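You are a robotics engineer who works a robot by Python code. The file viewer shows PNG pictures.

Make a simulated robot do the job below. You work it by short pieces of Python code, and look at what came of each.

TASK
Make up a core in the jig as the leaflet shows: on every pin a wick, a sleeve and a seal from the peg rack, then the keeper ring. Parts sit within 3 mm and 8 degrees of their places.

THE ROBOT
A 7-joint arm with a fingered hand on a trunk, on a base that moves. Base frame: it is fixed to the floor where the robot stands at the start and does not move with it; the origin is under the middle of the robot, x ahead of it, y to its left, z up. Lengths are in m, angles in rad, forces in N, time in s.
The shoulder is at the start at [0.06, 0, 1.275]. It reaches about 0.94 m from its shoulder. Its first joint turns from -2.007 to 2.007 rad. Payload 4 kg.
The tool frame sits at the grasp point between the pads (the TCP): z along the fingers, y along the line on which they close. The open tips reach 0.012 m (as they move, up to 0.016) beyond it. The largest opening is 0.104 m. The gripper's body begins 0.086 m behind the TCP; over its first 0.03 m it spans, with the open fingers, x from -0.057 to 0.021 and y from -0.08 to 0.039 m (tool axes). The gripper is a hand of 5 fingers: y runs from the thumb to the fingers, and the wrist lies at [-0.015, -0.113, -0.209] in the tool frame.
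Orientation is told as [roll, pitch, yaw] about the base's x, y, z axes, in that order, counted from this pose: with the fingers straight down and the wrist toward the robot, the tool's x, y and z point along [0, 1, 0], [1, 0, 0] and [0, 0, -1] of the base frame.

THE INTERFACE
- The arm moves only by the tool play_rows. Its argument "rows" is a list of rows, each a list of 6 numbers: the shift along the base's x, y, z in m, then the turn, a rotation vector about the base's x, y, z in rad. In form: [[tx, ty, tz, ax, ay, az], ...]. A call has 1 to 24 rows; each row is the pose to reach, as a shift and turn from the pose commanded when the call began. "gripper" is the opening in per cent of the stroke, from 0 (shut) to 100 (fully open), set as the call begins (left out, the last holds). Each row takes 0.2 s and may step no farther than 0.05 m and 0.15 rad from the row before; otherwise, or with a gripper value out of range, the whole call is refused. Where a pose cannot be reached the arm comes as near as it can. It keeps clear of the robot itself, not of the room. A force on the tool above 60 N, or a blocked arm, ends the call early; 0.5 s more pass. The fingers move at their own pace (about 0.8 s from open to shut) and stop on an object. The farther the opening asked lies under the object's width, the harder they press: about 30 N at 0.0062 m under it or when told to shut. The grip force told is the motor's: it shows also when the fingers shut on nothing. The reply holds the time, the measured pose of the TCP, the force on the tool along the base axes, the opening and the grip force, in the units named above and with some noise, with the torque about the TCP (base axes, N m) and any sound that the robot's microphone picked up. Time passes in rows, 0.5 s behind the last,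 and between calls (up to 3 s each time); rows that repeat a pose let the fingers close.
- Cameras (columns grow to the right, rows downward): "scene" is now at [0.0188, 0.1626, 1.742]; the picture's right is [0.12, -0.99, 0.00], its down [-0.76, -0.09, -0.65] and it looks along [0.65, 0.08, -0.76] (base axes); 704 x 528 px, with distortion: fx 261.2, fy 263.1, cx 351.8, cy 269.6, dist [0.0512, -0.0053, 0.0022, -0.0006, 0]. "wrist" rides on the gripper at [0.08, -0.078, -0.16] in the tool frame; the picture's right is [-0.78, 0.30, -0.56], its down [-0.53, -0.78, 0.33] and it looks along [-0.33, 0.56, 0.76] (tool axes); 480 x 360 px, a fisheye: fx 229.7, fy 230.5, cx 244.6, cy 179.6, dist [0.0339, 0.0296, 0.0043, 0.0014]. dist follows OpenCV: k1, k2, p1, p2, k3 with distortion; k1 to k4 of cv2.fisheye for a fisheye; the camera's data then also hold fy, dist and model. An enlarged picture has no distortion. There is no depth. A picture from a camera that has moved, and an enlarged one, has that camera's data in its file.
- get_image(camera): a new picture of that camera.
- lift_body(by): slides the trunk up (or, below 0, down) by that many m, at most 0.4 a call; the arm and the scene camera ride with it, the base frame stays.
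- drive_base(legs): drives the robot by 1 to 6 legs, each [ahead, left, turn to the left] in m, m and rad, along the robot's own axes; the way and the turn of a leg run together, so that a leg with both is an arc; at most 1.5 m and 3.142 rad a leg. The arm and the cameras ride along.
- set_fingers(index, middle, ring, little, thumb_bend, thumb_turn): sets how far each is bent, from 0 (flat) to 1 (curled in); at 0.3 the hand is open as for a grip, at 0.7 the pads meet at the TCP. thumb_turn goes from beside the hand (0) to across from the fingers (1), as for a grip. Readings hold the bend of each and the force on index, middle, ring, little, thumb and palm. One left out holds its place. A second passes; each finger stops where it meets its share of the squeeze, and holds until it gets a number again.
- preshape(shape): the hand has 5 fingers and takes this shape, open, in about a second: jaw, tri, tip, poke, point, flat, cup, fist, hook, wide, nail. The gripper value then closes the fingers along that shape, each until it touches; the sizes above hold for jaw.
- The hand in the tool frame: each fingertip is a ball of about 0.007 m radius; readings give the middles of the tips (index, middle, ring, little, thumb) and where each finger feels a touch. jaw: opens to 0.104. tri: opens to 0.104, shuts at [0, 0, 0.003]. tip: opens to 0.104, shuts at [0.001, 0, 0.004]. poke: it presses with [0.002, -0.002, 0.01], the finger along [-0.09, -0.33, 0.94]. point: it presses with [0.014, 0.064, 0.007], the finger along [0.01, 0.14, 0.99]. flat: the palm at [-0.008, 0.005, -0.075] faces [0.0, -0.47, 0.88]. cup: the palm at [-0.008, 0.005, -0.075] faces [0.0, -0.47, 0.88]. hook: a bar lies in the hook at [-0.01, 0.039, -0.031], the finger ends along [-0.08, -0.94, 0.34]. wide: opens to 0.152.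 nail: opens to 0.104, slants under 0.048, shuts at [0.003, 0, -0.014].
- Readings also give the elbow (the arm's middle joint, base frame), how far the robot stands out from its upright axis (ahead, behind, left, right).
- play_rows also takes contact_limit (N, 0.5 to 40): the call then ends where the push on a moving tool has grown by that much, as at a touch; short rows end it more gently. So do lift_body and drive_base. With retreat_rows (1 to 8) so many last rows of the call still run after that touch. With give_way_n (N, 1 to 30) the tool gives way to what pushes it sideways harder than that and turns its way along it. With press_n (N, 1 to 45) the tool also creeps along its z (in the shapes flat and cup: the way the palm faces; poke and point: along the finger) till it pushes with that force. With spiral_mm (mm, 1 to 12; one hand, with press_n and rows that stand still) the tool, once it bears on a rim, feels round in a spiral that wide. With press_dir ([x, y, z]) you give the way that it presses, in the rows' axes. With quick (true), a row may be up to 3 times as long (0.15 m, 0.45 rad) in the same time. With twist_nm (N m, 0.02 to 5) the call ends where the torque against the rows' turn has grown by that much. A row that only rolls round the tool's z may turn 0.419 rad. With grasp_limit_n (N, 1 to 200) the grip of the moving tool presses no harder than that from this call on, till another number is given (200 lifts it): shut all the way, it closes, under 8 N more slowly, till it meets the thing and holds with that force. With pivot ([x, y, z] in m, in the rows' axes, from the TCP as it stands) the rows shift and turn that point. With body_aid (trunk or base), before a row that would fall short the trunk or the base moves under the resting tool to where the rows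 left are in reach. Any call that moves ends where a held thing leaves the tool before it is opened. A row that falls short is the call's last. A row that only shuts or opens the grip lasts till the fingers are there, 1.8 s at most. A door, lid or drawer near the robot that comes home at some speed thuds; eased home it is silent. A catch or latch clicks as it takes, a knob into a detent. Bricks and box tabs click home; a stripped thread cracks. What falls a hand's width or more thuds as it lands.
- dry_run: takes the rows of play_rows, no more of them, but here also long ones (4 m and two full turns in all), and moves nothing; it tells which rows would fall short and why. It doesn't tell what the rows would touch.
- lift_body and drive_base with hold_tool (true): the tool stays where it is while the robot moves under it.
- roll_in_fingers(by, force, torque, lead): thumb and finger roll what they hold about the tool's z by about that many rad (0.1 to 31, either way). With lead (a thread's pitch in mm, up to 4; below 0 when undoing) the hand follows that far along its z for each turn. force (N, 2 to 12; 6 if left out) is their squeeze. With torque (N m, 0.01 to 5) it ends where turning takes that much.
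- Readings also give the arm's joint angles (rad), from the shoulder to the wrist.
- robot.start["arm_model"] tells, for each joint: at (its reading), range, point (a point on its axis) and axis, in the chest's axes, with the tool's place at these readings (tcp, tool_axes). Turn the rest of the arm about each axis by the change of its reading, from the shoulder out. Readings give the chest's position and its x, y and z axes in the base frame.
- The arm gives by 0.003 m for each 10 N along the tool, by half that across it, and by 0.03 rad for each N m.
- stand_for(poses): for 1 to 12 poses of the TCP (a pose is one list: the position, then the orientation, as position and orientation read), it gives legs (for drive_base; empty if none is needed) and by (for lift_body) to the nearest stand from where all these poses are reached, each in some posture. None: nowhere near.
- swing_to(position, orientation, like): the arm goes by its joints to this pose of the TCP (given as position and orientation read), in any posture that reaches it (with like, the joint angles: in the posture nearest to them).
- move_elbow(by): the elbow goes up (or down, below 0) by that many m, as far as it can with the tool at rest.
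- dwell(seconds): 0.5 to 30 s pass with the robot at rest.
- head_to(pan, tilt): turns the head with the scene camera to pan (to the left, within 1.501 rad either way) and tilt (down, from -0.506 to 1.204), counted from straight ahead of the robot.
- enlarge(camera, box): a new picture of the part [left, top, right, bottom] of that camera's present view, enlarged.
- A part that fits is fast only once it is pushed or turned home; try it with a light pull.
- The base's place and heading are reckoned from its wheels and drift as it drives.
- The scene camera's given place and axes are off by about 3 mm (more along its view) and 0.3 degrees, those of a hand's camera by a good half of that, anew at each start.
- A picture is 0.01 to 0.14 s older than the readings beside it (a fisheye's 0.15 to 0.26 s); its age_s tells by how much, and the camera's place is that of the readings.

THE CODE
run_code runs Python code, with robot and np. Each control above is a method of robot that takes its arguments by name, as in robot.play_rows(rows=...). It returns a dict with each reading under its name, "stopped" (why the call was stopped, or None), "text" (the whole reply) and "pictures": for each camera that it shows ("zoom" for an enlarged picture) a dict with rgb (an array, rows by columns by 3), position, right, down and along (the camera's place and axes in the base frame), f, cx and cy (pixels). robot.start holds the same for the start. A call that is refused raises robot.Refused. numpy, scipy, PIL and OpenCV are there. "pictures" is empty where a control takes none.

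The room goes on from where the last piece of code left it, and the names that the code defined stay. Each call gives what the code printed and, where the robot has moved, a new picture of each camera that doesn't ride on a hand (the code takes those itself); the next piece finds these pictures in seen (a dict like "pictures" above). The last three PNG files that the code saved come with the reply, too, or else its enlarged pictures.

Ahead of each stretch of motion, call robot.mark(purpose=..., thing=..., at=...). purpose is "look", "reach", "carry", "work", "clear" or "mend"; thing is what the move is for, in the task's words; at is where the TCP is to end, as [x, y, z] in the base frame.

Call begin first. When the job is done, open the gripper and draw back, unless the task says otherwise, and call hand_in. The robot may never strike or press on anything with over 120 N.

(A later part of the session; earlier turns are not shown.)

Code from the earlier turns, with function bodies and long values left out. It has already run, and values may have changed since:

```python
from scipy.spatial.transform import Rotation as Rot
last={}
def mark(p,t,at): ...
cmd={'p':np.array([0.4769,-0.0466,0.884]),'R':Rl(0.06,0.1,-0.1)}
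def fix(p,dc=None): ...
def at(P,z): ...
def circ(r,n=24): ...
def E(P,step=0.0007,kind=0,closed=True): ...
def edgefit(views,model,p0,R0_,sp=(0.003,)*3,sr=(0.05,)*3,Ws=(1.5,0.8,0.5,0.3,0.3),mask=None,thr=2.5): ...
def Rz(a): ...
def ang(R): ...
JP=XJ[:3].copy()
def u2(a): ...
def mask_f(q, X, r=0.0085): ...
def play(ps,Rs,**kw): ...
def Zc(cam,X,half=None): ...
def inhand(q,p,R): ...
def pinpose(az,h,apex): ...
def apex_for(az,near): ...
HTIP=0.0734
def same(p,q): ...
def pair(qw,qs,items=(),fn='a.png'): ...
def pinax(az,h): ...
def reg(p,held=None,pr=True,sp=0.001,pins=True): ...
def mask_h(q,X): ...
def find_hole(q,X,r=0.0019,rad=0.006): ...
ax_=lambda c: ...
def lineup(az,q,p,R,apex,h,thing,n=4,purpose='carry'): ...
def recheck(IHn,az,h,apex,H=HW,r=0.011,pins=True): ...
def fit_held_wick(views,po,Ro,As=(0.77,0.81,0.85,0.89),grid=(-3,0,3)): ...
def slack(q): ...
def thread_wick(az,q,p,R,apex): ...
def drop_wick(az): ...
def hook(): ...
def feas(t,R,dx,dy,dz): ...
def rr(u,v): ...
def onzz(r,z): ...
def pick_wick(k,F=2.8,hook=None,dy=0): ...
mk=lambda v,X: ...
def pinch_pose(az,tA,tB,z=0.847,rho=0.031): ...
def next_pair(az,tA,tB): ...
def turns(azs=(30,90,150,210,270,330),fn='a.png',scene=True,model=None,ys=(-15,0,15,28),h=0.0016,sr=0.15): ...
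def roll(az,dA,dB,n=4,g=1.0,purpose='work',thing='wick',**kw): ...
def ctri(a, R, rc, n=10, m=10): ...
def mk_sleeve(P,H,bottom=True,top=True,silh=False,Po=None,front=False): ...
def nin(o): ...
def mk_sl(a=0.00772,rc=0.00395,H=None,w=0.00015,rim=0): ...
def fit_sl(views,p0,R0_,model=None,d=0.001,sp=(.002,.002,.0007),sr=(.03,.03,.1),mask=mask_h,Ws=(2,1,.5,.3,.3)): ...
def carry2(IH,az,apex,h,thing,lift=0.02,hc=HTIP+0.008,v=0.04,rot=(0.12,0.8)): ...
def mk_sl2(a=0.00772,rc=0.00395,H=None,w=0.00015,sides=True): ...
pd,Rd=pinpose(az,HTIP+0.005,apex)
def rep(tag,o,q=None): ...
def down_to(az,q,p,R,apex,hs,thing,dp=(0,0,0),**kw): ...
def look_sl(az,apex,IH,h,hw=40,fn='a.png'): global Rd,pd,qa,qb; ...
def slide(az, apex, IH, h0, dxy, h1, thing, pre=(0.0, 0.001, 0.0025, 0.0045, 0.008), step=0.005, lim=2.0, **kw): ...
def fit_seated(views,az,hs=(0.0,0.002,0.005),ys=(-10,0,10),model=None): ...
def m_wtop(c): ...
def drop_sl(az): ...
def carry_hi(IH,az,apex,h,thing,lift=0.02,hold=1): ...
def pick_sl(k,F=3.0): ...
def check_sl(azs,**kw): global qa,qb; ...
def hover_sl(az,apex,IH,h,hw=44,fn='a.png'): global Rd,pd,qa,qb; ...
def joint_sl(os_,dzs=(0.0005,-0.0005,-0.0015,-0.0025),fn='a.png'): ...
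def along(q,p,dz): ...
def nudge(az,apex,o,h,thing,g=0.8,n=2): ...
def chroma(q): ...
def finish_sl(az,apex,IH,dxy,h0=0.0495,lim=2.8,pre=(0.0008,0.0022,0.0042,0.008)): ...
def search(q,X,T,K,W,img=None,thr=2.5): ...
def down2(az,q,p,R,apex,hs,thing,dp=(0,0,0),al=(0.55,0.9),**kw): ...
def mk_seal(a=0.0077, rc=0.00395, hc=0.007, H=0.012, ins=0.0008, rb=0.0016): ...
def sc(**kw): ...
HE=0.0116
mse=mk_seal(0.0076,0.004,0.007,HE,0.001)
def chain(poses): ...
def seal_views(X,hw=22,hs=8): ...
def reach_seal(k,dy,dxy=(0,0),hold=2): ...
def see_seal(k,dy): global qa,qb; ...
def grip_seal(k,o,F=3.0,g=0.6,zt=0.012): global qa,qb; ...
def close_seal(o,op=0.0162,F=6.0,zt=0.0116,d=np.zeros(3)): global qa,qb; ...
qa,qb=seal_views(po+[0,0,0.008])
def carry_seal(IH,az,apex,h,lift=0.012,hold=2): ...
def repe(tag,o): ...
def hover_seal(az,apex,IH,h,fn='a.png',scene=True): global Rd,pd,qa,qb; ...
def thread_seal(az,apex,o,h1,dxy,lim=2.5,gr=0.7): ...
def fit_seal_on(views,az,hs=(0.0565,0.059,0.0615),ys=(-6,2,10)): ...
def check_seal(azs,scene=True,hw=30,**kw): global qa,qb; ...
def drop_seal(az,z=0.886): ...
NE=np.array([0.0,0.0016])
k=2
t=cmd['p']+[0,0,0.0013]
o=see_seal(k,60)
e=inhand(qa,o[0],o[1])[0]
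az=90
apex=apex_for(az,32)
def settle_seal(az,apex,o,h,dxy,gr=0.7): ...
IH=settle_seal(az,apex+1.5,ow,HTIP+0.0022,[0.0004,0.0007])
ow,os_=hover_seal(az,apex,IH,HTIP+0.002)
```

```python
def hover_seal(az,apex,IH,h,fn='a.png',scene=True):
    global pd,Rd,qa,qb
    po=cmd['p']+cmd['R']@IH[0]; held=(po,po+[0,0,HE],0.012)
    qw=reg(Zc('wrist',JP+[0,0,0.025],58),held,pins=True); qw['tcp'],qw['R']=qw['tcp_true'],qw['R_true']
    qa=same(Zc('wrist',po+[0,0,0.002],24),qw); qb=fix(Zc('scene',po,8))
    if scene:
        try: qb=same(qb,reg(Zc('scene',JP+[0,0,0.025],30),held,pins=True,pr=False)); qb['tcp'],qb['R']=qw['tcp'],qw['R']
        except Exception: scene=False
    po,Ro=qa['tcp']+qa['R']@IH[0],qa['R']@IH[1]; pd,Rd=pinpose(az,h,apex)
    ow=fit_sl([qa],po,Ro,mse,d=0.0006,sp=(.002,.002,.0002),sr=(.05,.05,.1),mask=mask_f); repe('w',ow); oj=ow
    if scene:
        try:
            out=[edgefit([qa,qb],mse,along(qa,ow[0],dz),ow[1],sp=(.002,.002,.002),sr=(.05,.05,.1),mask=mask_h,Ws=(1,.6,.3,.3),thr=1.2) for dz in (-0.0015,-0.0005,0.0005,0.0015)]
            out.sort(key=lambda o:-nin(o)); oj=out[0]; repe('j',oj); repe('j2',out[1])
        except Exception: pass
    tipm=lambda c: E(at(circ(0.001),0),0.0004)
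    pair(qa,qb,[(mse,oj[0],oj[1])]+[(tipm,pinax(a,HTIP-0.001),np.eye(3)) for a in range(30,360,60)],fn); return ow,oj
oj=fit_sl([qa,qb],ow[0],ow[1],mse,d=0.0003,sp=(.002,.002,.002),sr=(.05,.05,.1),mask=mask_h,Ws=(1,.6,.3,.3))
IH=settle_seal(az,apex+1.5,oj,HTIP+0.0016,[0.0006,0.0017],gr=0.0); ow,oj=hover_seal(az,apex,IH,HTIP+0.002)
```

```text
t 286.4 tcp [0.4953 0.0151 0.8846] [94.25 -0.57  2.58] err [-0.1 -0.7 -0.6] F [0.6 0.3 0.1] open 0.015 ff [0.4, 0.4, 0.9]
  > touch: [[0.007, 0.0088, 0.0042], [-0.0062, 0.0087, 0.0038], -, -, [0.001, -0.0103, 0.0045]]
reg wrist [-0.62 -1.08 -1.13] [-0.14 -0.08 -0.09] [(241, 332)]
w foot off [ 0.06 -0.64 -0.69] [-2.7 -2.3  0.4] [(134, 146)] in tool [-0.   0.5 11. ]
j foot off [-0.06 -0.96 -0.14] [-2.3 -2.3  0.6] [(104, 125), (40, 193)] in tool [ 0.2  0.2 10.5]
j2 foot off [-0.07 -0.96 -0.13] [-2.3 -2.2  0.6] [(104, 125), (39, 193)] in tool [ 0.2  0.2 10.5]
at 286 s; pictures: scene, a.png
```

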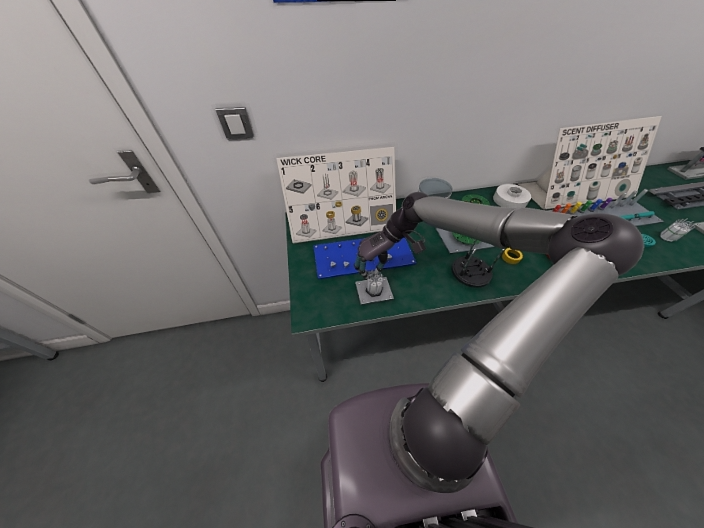

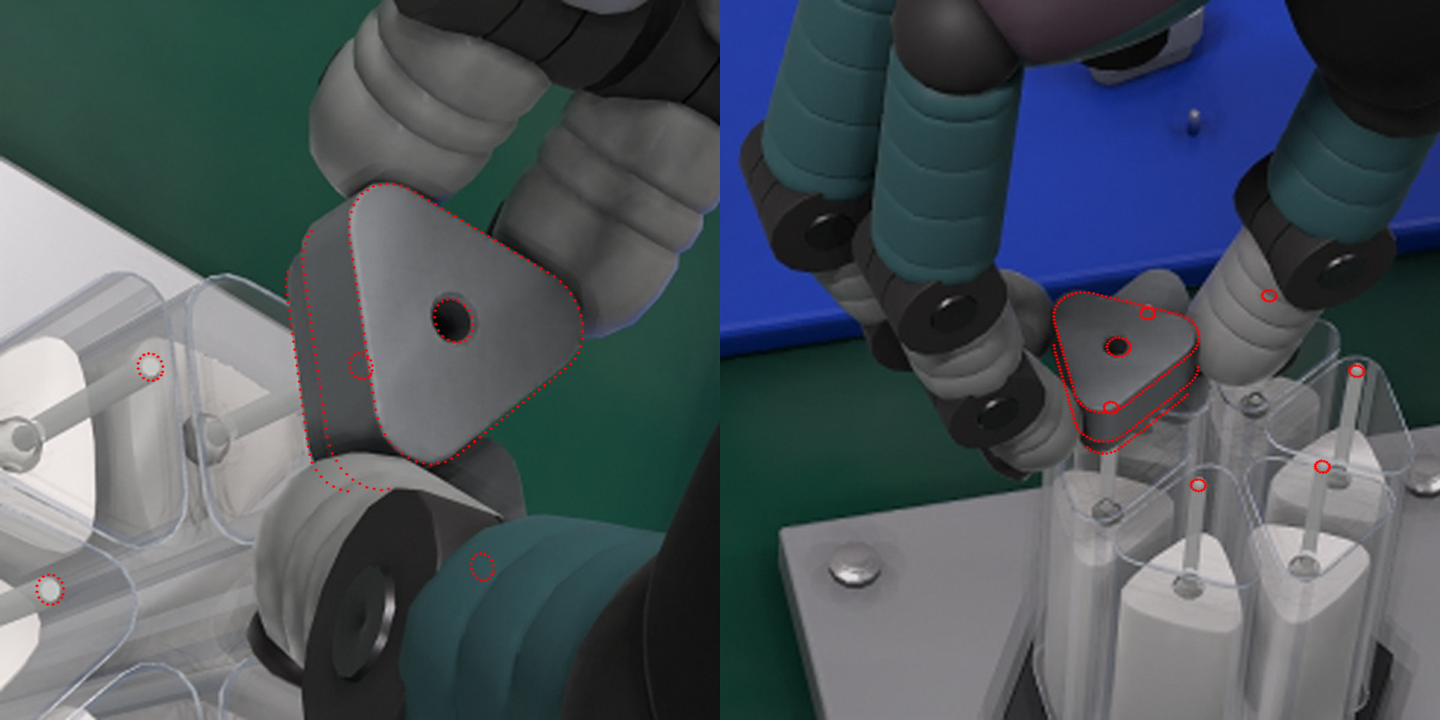

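```python
def thread_seal(az,apex,o,h1,dxy,lim=2.5,gr=0.7):
    IHn=inhand(qa,o[0],o[1]); b=cmd['p']+cmd['R']@IHn[0]; h0=o[0][2]-pinax(az,0)[2]
    rv=Rot.from_matrix(pinpose(az,h0,apex)[1]@o[1].T).as_rotvec()*gr
    hs=([h0-0.0012] if h0>HTIP+0.0022 else [])+[min(HTIP+0.0003,h0-0.0006),HTIP-0.0012,HTIP-0.003]; n0=len(hs); n=int(np.ceil((hs[-1]-h1)/0.003)); hs+=list(np.linspace(hs[-1],h1,n+1)[1:])+[h1,h1]
    ps=[];Rs=[]
    for i,h in enumerate(hs):
        a=min(1,max(0,(i-n0+1)/n)); R_=Rot.from_rotvec(rv*a).as_matrix()@cmd['R']; ps.append(b+np.r_[dxy,0]+pinax(az,h)-pinax(az,h0)-R_@IHn[0]); Rs.append(R_)
    mark('carry','seal',ps[-1]); r=play(ps,Rs,contact_limit=lim); return r,IHn
r,IH=thread_seal(az,apex+2,ow,0.065,[0.0001,0.0003]); ow,oj=hover_seal(az,apex,IH,0.065)
```

```text
t 288.2 tcp [0.498  0.015  0.8775] [95.74 -2.75  4.18] err [ 2.2 -0.5  2. ] F [-0.2  0.1  0.4] open 0.015 ff [0.5, 0.5, 1.2]
  > touch: [[0.0079, 0.0099, 0.0036], [-0.006, 0.0092, 0.0041], -, -, [0.0003, -0.0109, 0.005]]
reg wrist [-0.39  0.19  1.27] [-0.04  0.01 -0.15] [(251, 324)]
w foot off [0.21 0.74 2.39] [-1.1  1.1  1.5] [(132, 148)] in tool [ 0.3  0.5 11.1]
j foot off [0.06 0.43 2.91] [-0.6  1.   2. ] [(120, 128), (94, 186)] in tool [ 0.5  0.2 10.6]
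j2 foot off [0.05 0.41 2.94] [-0.7  1.   2. ] [(120, 128), (94, 186)] in tool [ 0.5  0.2 10.6]
at 288 s; pictures: scene, a.png
```

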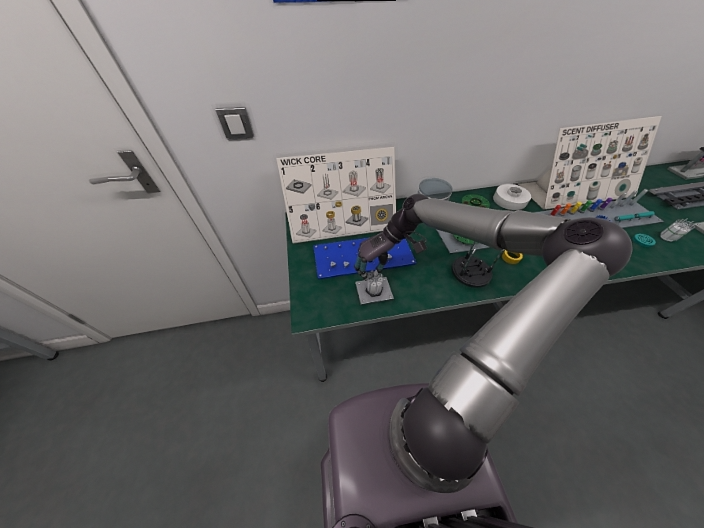

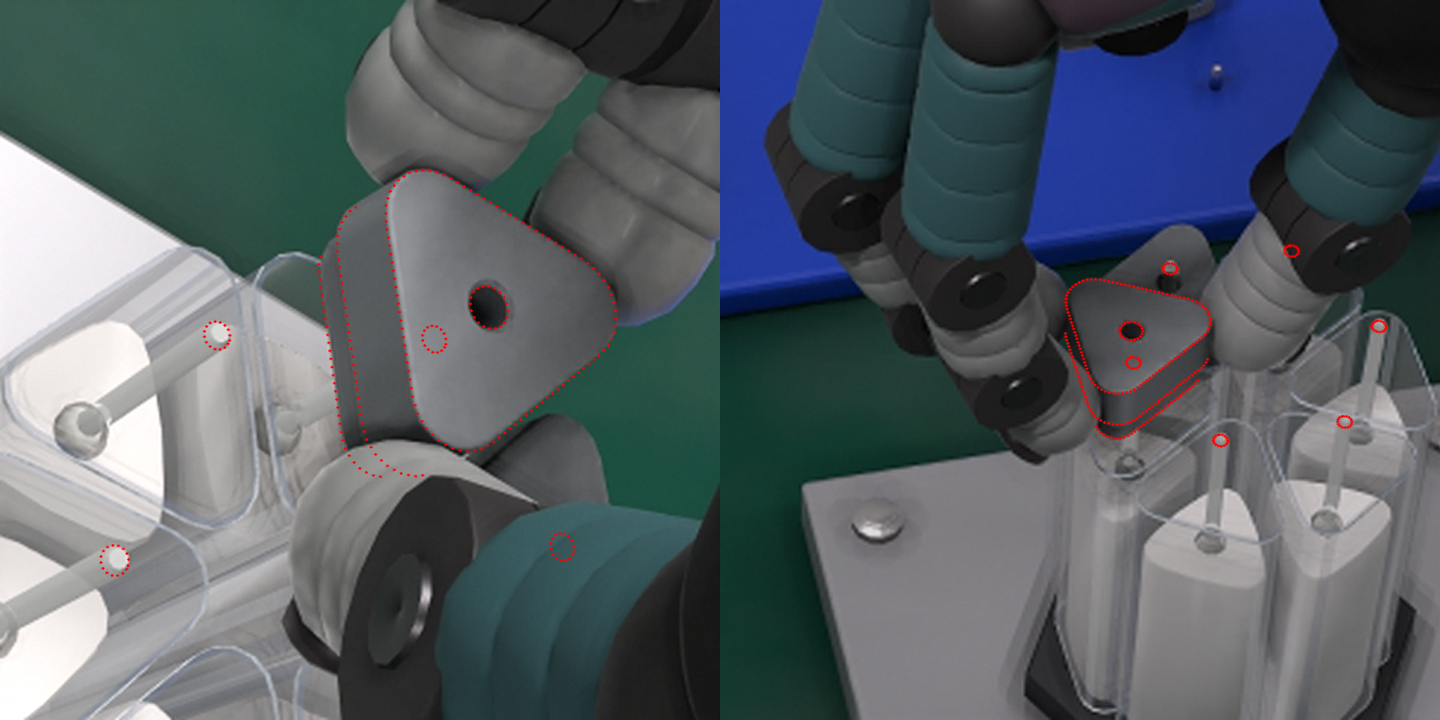

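```python
import inspect
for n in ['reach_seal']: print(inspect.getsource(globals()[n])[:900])
d=pinax(90,0.065)-pinax(90,0.0675); p0=cmd['p'].copy()
mark('carry','seal',p0+d)
r=play([p0+d*0.6,p0+d],[cmd['R']]*2,contact_limit=2.5)
drop_seal(90); check_seal([30,90])
```

```text
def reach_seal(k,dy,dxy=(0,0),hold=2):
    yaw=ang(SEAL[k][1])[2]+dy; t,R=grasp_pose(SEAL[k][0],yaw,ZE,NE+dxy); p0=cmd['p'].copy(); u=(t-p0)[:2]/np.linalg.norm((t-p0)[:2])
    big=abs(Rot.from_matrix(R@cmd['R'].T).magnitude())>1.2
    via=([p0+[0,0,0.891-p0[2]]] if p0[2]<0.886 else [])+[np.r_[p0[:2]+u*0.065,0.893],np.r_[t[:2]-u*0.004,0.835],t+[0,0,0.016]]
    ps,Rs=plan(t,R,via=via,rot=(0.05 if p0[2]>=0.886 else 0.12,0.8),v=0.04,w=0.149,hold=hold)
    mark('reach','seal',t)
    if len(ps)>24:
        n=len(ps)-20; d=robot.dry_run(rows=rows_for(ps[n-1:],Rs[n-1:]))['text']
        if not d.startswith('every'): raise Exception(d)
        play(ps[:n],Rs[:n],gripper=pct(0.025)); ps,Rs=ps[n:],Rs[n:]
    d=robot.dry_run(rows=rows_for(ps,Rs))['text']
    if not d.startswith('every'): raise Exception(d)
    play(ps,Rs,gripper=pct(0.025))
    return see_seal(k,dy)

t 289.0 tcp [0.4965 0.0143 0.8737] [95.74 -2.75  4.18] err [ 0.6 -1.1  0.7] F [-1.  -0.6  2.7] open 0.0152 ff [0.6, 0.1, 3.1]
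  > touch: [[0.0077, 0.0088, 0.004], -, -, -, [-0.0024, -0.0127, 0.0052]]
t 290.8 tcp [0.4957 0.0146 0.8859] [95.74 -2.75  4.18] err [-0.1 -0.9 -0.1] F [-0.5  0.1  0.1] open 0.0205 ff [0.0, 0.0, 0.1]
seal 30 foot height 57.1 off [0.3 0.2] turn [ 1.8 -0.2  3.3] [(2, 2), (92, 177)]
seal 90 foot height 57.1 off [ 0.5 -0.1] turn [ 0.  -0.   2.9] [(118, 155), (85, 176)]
at 291 s; pictures: scene, a.png, b.png
```

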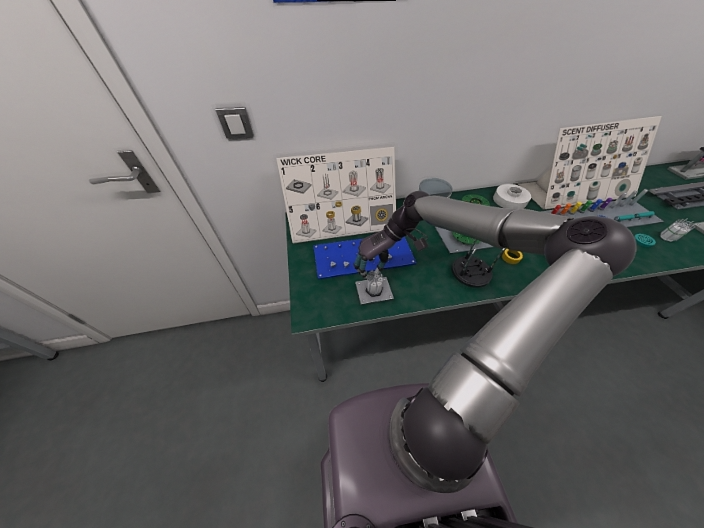

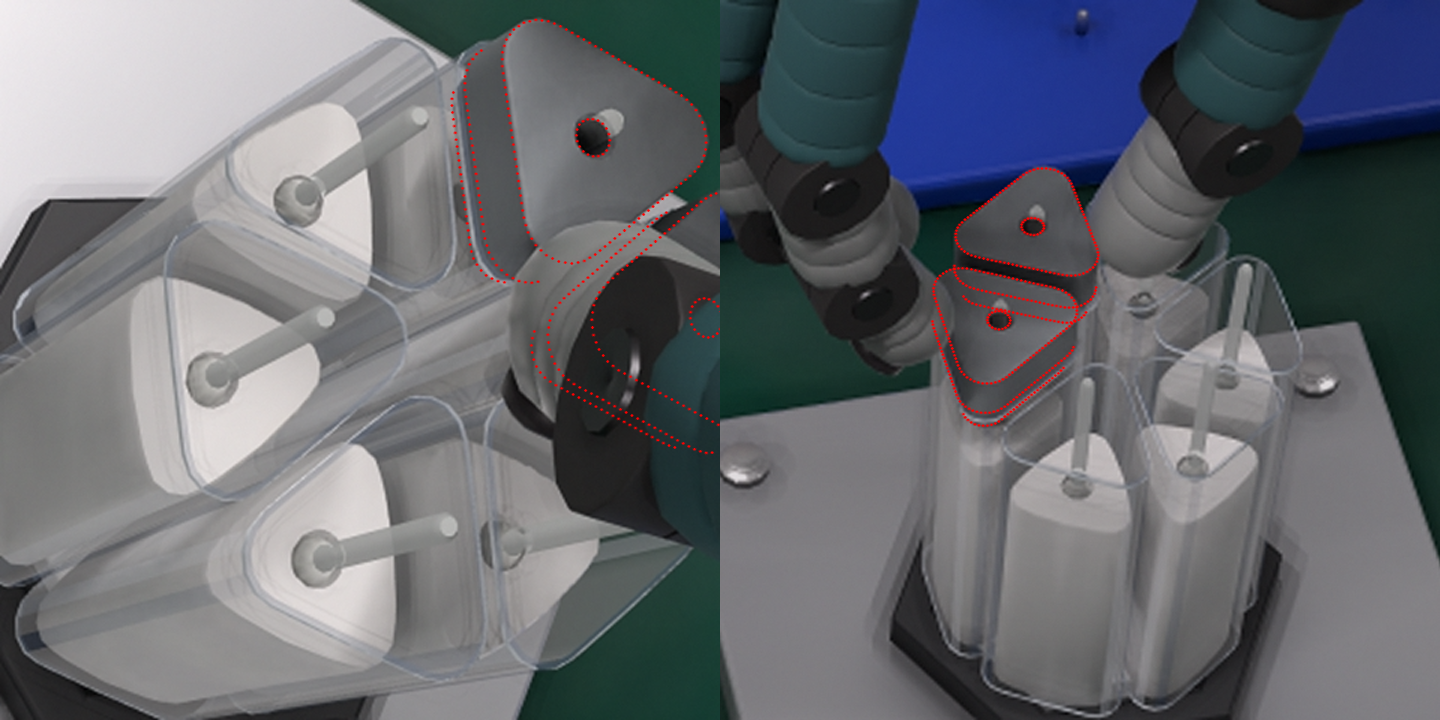

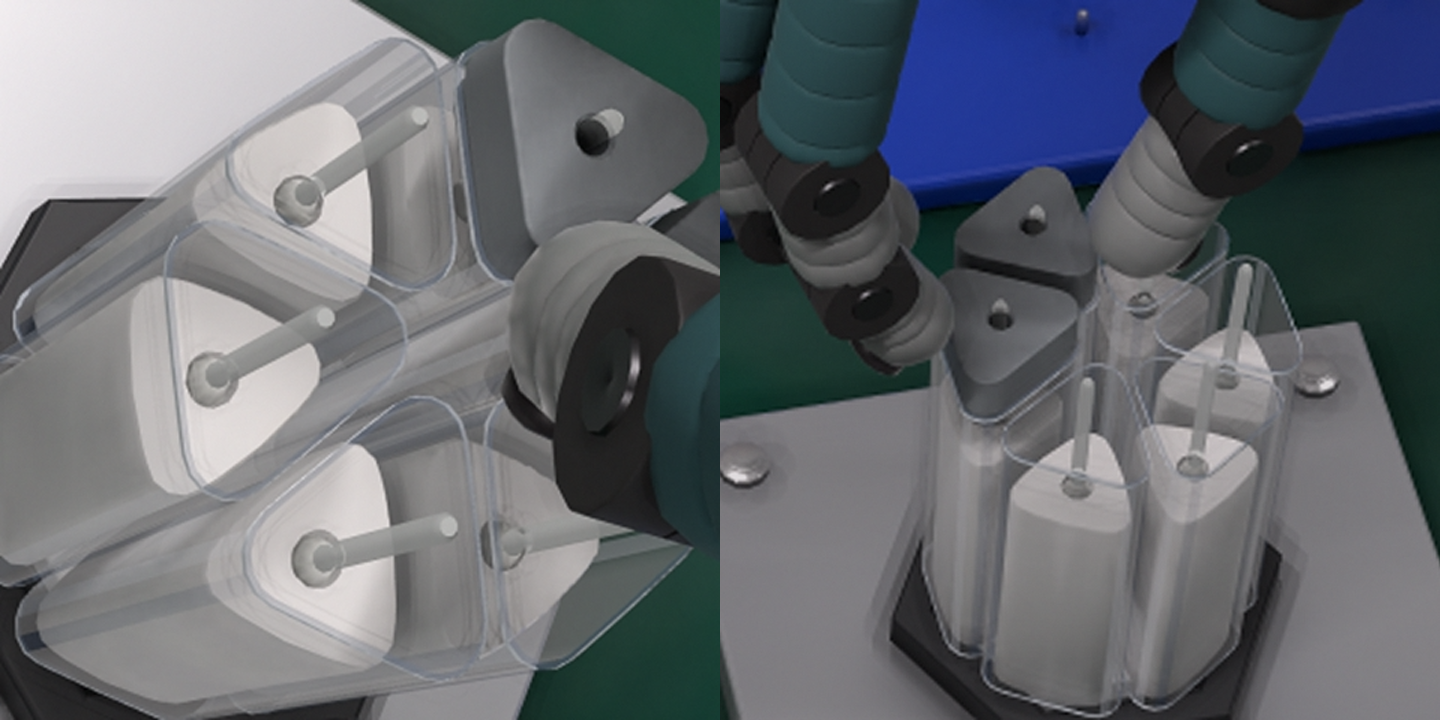

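```python
k,dy,az=0,60,150; apex=apex_for(150,92)
o=reach_seal(k,dy)
```

```text
t 293.3 tcp [0.6208 0.1253 0.802 ] [78.72  0.06 -0.06] err [ 1.6  1.8 -0.3] F [-0.1 -0.1 -0.4] open 0.0227 ff [0.1, 0.0, 0.0]
seal foot in tool [-1.5  0.8 13.1] yaw -0.0 [(139, 171)] sd [0.27 0.18 0.46 0.27 0.25 0.47]
at 293 s; pictures: scene, a.png
```

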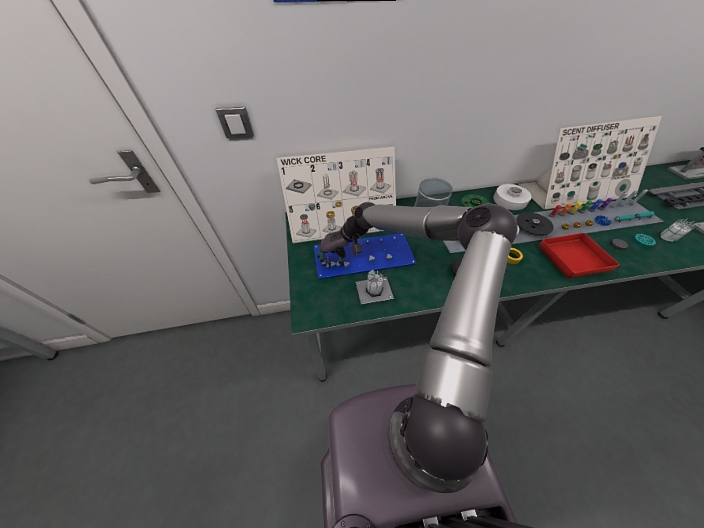

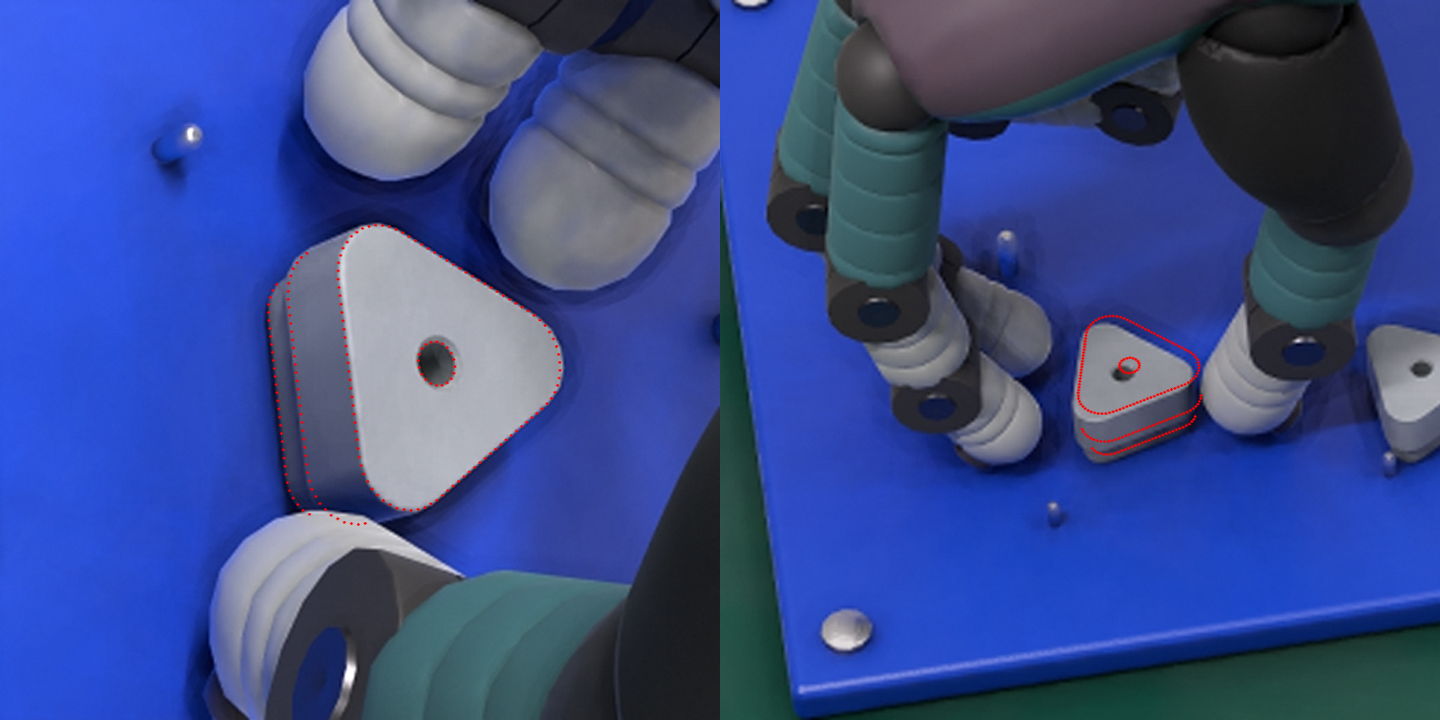

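```python
print(NE)
IH=close_seal(o,op=0.0153,F=3.5,zt=inhand(qa,o[0],o[1])[0][2],d=cmd['R']@np.array([-0.0007,-0.0002,0]))
```

```text
[0.     0.0016]
t 294.5 tcp [0.6195 0.1246 0.8012] [78.84 -0.06 -0.06] err [-0.4  1.4 -1.1] F [ 0.1 -0.7  0.4] open 0.0207 ff [0.2, 0.5, 0.8]
  > touch: [-, [-0.007, 0.01, 0.0034], -, -, [-0.0022, -0.0084, 0.0022]]
[[0.0088, 0.0158, 0.0042], [-0.01, 0.0177, 0.0032], [0.0009, -0.0147, 0.0025]]
held [-1.9  3.4 12.5] turn [-1.8  2.  23.5] [(98, 136)] sd [0.34 0.26 0.52 0.99 0.58 0.77]
at 295 s; pictures: scene, a.png
```

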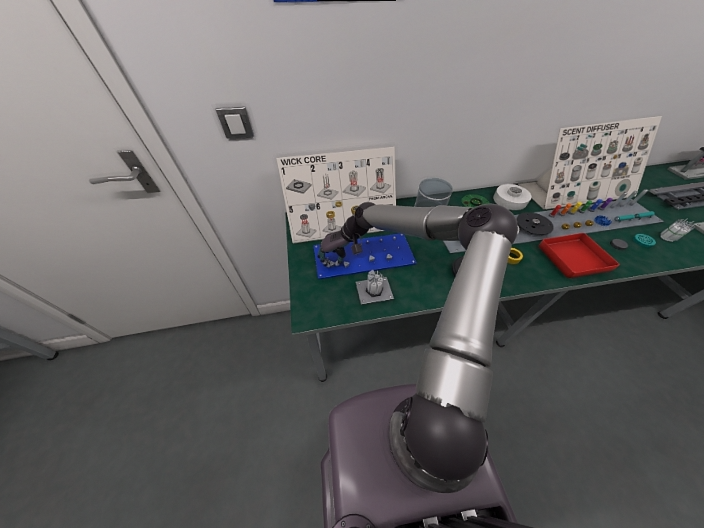

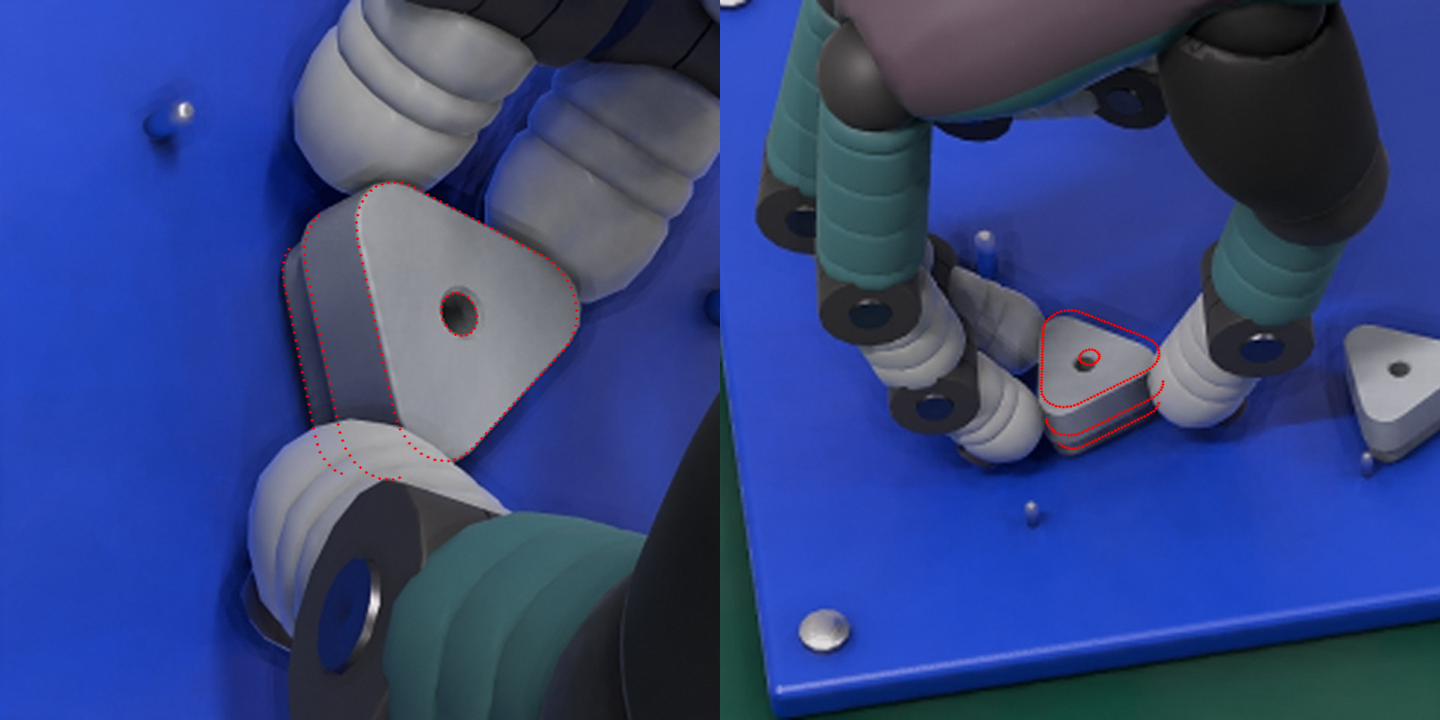

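```python
r=robot.get_image(camera='wrist'); print(r['text'][:1500])
qa,qb=seal_views(o[0]+[0,0,0.008]); p0=cmd['p']+cmd['R']@np.r_[0,NE[1],0.012]
o2=fit_sl([qa],p0,o[1]@Rz(5),mse,sp=(.002,.002,.001),sr=(.03,.03,.1),mask=mask_f); IH2=inhand(qa,o2[0],o2[1])
print('held',np.round(IH2[0]*1000,1),'turn',np.round(ang(o2[1]),1),o2[2]['in']); pair(qa,qb,[(mse,o2[0],o2[1])])
```

```text
taken
held [-1.7  3.2 12.1] turn [-1.7  1.8 23.5] [(98, 138)]
at 295 s; pictures: a.png
```

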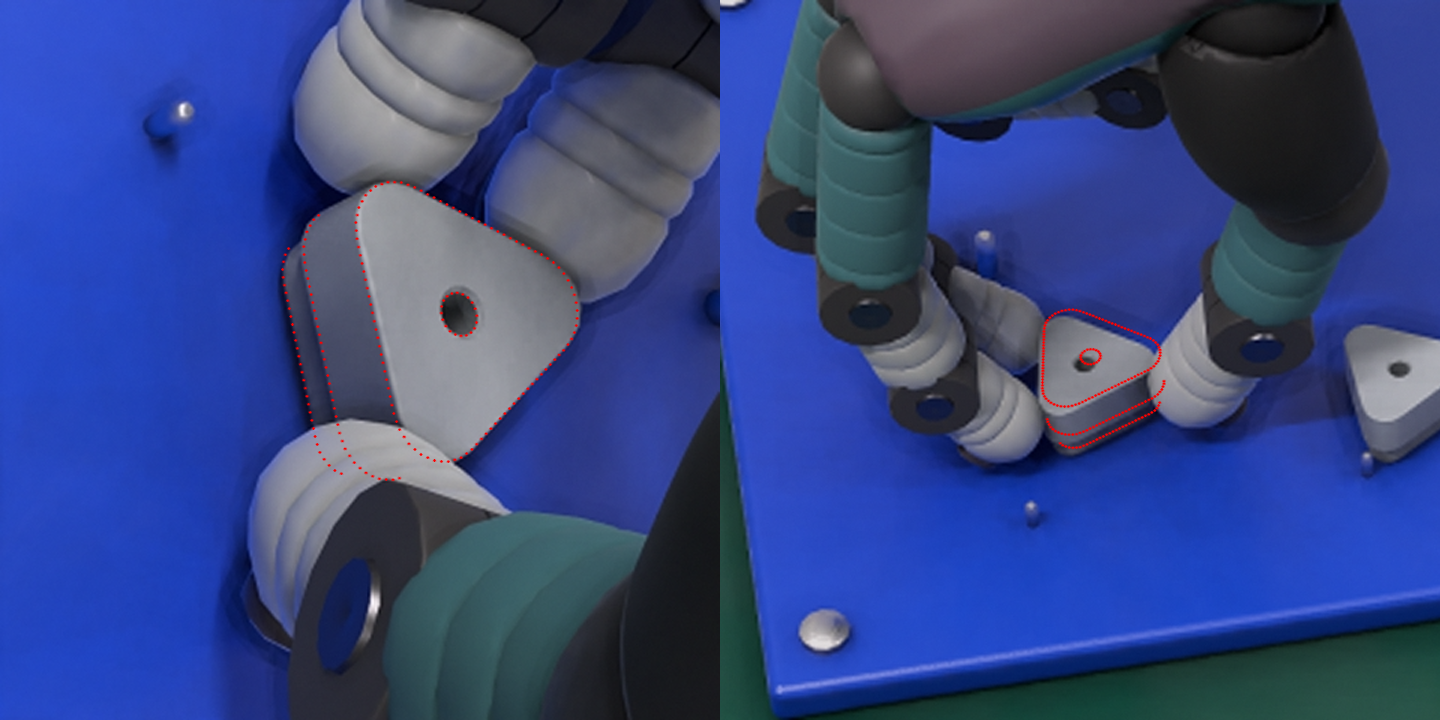

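```python
play([cmd['p']],[cmd['R']]); print([last['fingertips'][i] for i in (0,1,4)])
qa,qb=seal_views(o[0]+[0,0,0.008]); p0=cmd['p']+cmd['R']@np.r_[-0.0015,0.002,0.012]
o2=fit_sl([qa],p0,o2[1],mse,sp=(.002,.002,.001),sr=(.03,.03,.1),mask=mask_f); IH=inhand(qa,o2[0],o2[1])
print('held',np.round(IH[0]*1000,1),'turn',np.round(ang(o2[1]),1),o2[2]['in']); pair(qa,qb,[(mse,o2[0],o2[1])])
```

```text
t 294.8 tcp [0.6195 0.1246 0.8012] [78.84 -0.06  0.06] err [-0.4  1.4 -1.1] F [ 0.1 -0.   0.2] open 0.0207 ff [0.2, 0.5, 0.7]
  > touch: [-, [-0.0068, 0.0113, 0.0032], -, -, [-0.002, -0.0078, 0.0019]]
[[0.0088, 0.0158, 0.0042], [-0.01, 0.0177, 0.0032], [0.0009, -0.0147, 0.0025]]
held [-1.3  2.6 11.5] turn [-2.1  3.1 24.2] [(116, 139)]
at 295 s; pictures: scene, a.png
```

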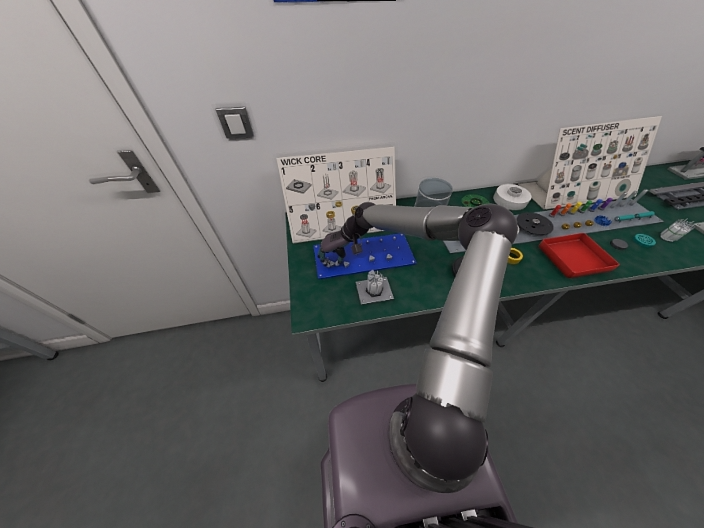

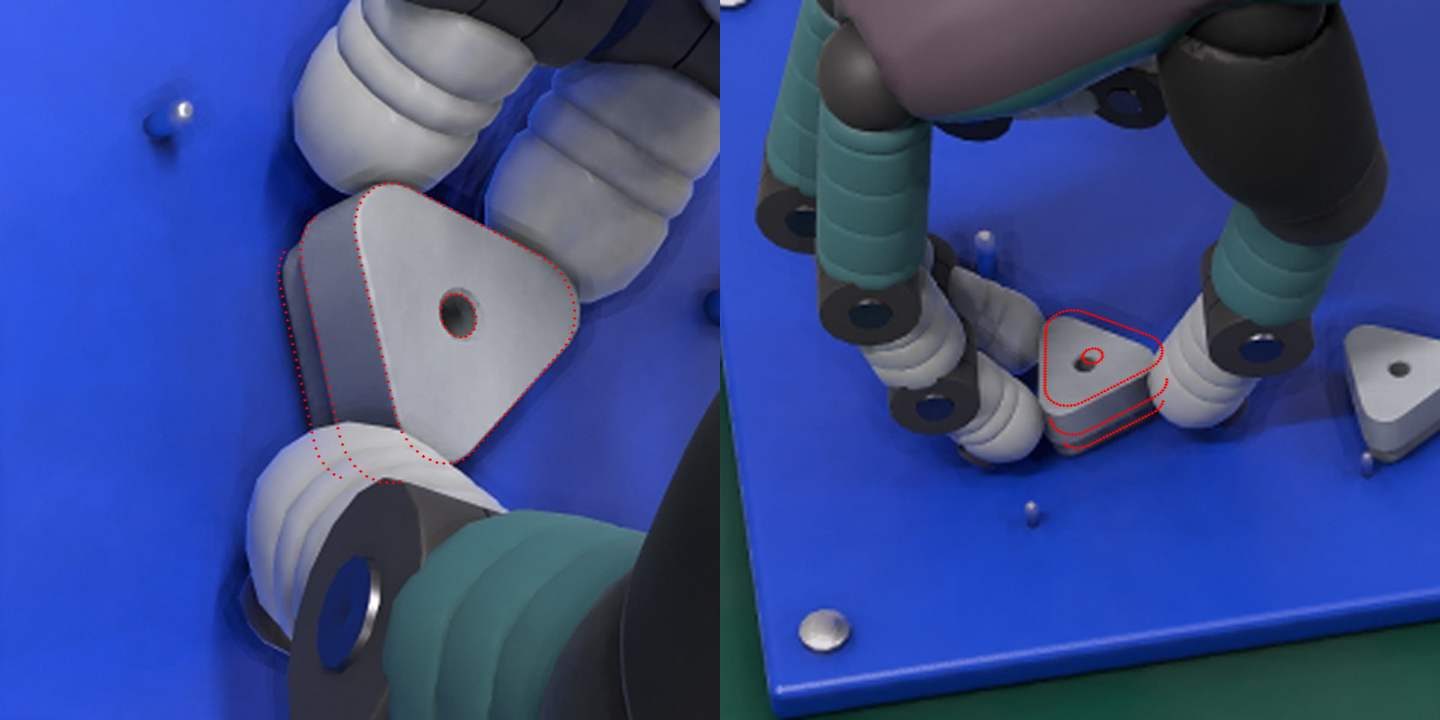

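```python
IH=(np.array([-0.0015,0.0027,0.0118]),IH[1])
print(apex, ang(cmd['R']@IH[1]))
r=carry_seal(IH,az,apex+1.5,HTIP+0.004); ow,oj=hover_seal(az,apex,IH,HTIP+0.004)
```

```text
92.24395794626594 [-2.1477  3.0856 24.2489]
t 298.3 tcp [0.48   0.0044 0.8878] [148.12  -2.12  -1.55] err [-0.9  0.8  0.4] F [0.5 0.1 0.3] open 0.0168 ff [0.9, 1.6, 2.3]
  > touch: [[0.0059, 0.0094, 0.0029], [-0.0072, 0.0108, 0.0043], -, -, [-0.0015, -0.0078, 0.0027]]
reg wrist [-0.85  0.47  0.97] [-0.04 -0.12 -0.07] [(250, 407)]
w foot off [-0.57  0.07  0.89] [-0.9  0.2  2.5] [(105, 127)] in tool [-1.3  2.1 11.8]
j foot off [-0.6   0.38  0.48] [-1.   0.   2.2] [(97, 115)] in tool [-1.6  2.2 12.2]
j2 foot off [-0.97  1.13 -0.62] [-1.2  0.9  2.7] [(95, 119)] in tool [-2.   2.9 13.4]
at 298 s; pictures: scene, a.png
```

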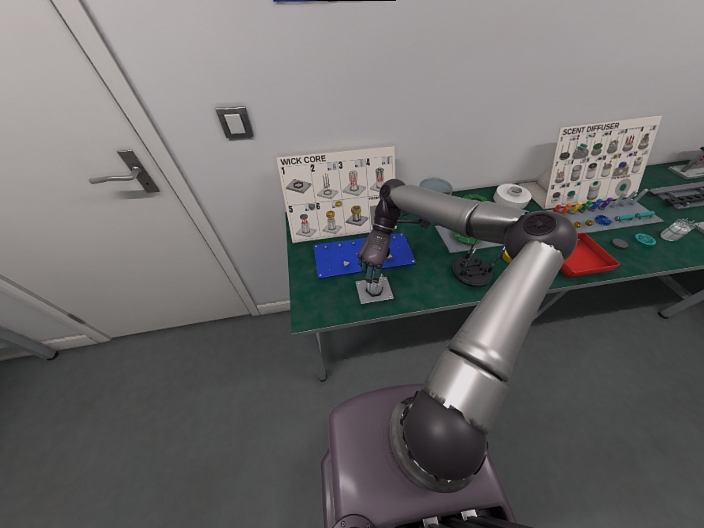

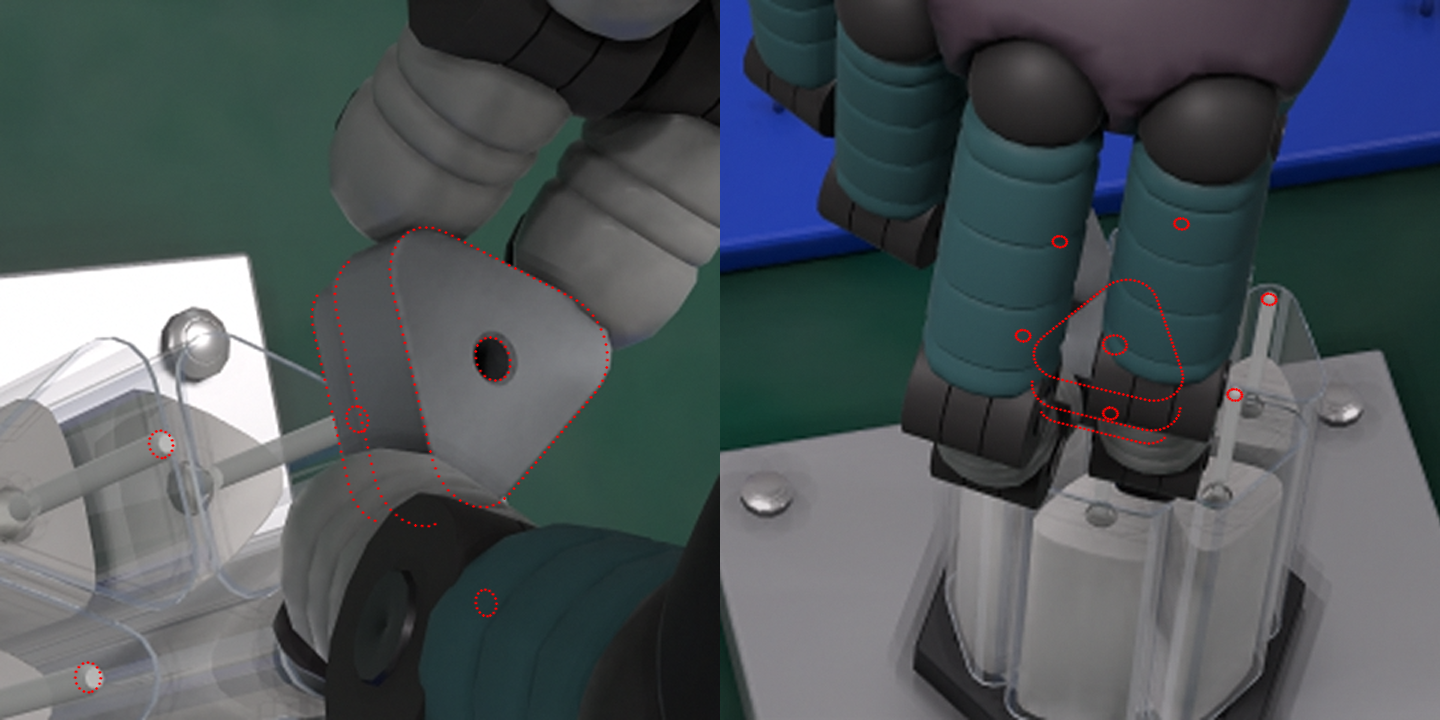

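```python
print([last['fingertips'][i] for i in (0,1,4)])
def gaps(o):
    IHn=inhand(qa,o[0],o[1]); out=[]
    for i in (0,1,4):
        f=IHn[1].T@(np.array(last['fingertips'][i])-IHn[0])
        # distance to rounded triangle in the plane
        V=np.array([u2(a)[:2]*(2*(0.0076-0.004)) for a in (0,120,240)])
        dd=min(np.linalg.norm(f[:2]-(V[j]+np.clip((f[:2]-V[j])@(V[(j+1)%3]-V[j])/np.sum((V[(j+1)%3]-V[j])**2),0,1)*(V[(j+1)%3]-V[j]))) for j in range(3))-0.004
        out.append((round(dd*1000,2),round(f[2]*1000,1)))
    return np.round(IHn[0]*1000,1),out
for dz in (-0.002,-0.001,0,0.001,0.002):
    oo=edgefit([qa],mse,along(qa,ow[0],dz),ow[1],sp=(.002,.002,.0001),sr=(.05,.05,.1),mask=mask_f,Ws=(1,.6,.3,.3),thr=1.2)
    print(dz,gaps(oo),oo[2]['in'],np.round((oo[0]-pd)*1000,2),np.round(ang(Rd.T@oo[1]),1))
```

```text
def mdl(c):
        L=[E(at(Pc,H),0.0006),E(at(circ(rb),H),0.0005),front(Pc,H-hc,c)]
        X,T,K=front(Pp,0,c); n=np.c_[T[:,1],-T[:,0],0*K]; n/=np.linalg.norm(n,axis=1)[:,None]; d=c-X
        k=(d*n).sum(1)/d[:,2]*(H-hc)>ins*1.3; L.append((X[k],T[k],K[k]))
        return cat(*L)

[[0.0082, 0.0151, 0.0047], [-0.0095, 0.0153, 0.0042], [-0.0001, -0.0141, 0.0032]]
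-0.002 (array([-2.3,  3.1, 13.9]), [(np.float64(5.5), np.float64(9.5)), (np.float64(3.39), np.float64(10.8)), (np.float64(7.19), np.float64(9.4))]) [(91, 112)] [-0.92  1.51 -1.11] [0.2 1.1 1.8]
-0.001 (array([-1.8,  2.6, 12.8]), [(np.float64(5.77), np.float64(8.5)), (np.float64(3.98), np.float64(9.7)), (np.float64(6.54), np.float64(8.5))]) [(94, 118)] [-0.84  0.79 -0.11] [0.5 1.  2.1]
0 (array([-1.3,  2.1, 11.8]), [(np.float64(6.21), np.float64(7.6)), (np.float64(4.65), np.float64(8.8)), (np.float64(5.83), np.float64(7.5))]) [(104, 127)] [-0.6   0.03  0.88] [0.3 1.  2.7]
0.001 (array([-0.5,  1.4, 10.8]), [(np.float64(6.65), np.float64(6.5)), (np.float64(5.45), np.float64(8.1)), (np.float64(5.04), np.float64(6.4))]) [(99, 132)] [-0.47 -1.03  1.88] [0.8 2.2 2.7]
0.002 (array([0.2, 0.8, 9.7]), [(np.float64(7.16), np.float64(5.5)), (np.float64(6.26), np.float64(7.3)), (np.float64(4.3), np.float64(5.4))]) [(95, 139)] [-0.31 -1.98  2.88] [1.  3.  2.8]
at 298 s; pictures: none, as the robot has not moved
```

```python
o3=(along(qa,ow[0],0.0003),ow[1])
r,IH=thread_seal(az,apex+1.5,o3,0.0665,np.array([0.0004,0.0002]))
ow,oj=hover_seal(az,apex,IH,0.0665,scene=False); print(gaps(ow))
```

```text
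t 300.1 tcp [0.4826 0.0047 0.8762] [147.6   -2.46  -1.95] err [1.2 1.1 1. ] F [-0.  -0.3  0.1] open 0.0171 ff [0.9, 1.7, 2.2]
  > touch: [[0.006, 0.009, 0.0033], [-0.0069, 0.0116, 0.0036], -, -, [-0.0018, -0.0075, 0.0035]]
reg wrist [-0.33  0.44  0.65] [-0.09 -0.01  0.07] [(262, 370)]
w foot off [ 0.6   0.09 -0.32] [-0.5  0.5  2.6] [(103, 127)] in tool [-1.2  1.9 11.5]
(array([-1.2,  1.9, 11.5]), [(np.float64(6.43), np.float64(7.2)), (np.float64(4.79), np.float64(8.5)), (np.float64(5.68), np.float64(7.3))])
at 300 s; pictures: scene, a.png
```

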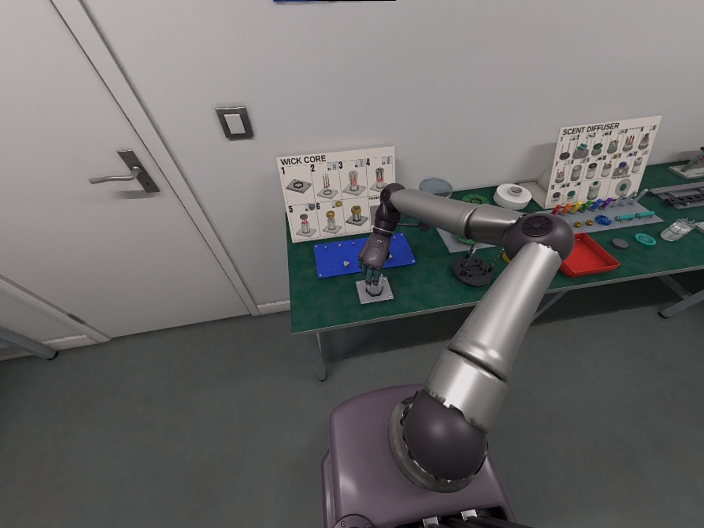

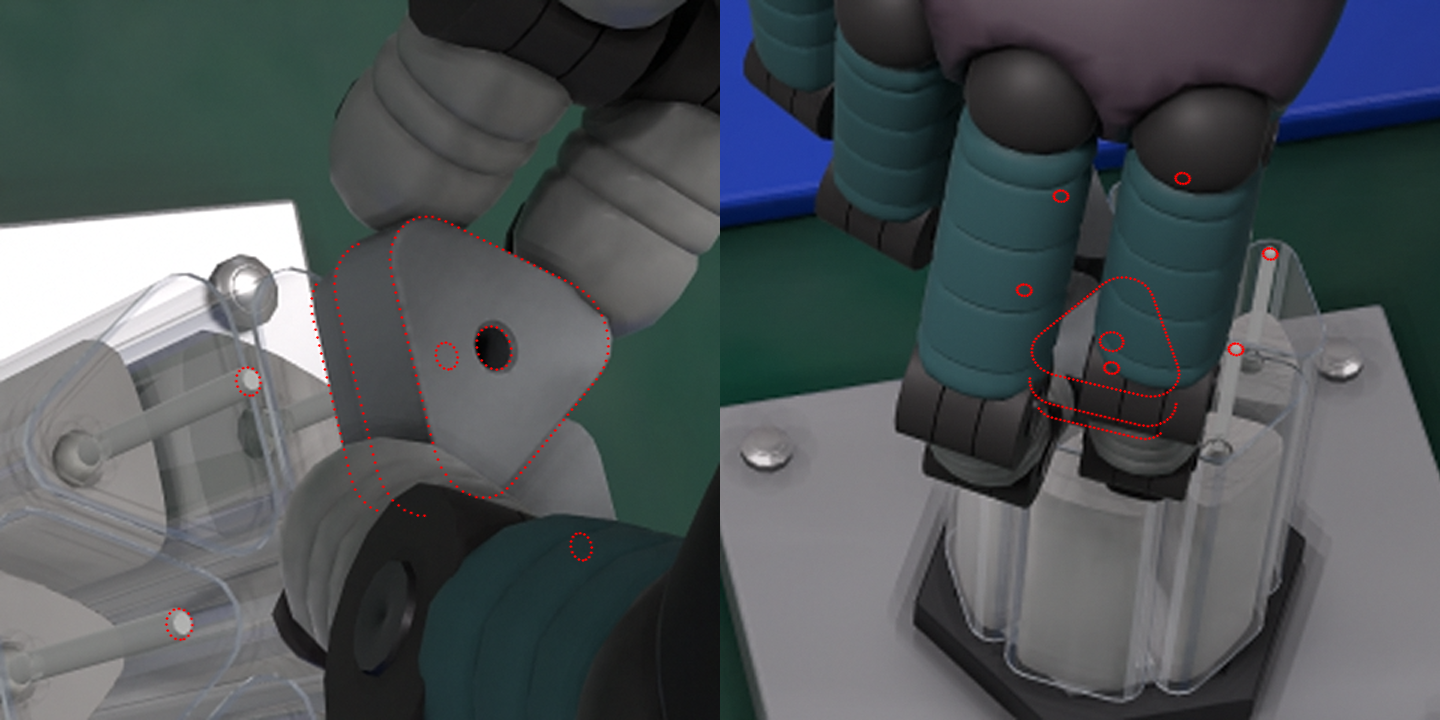

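```python
drop_seal(150); check_seal([150,90],scene=False)
```

```text
t 302.0 tcp [0.4835 0.0034 0.8868] [147.55  -2.35  -1.89] err [ 2.  -0.1  0.8] F [ 0.9 -0.5 -0.6] open 0.0236 ff [0.0, 0.0, 0.0]
seal 150 foot height 57.0 off [0.1 0. ] turn [-0.1  1.2 -1.1] [(129, 163)]
seal 90 foot height 57.0 off [0.1 0. ] turn [-0.   1.1  1.8] [(17, 17)]
at 302 s; pictures: scene, a.png, b.png
```

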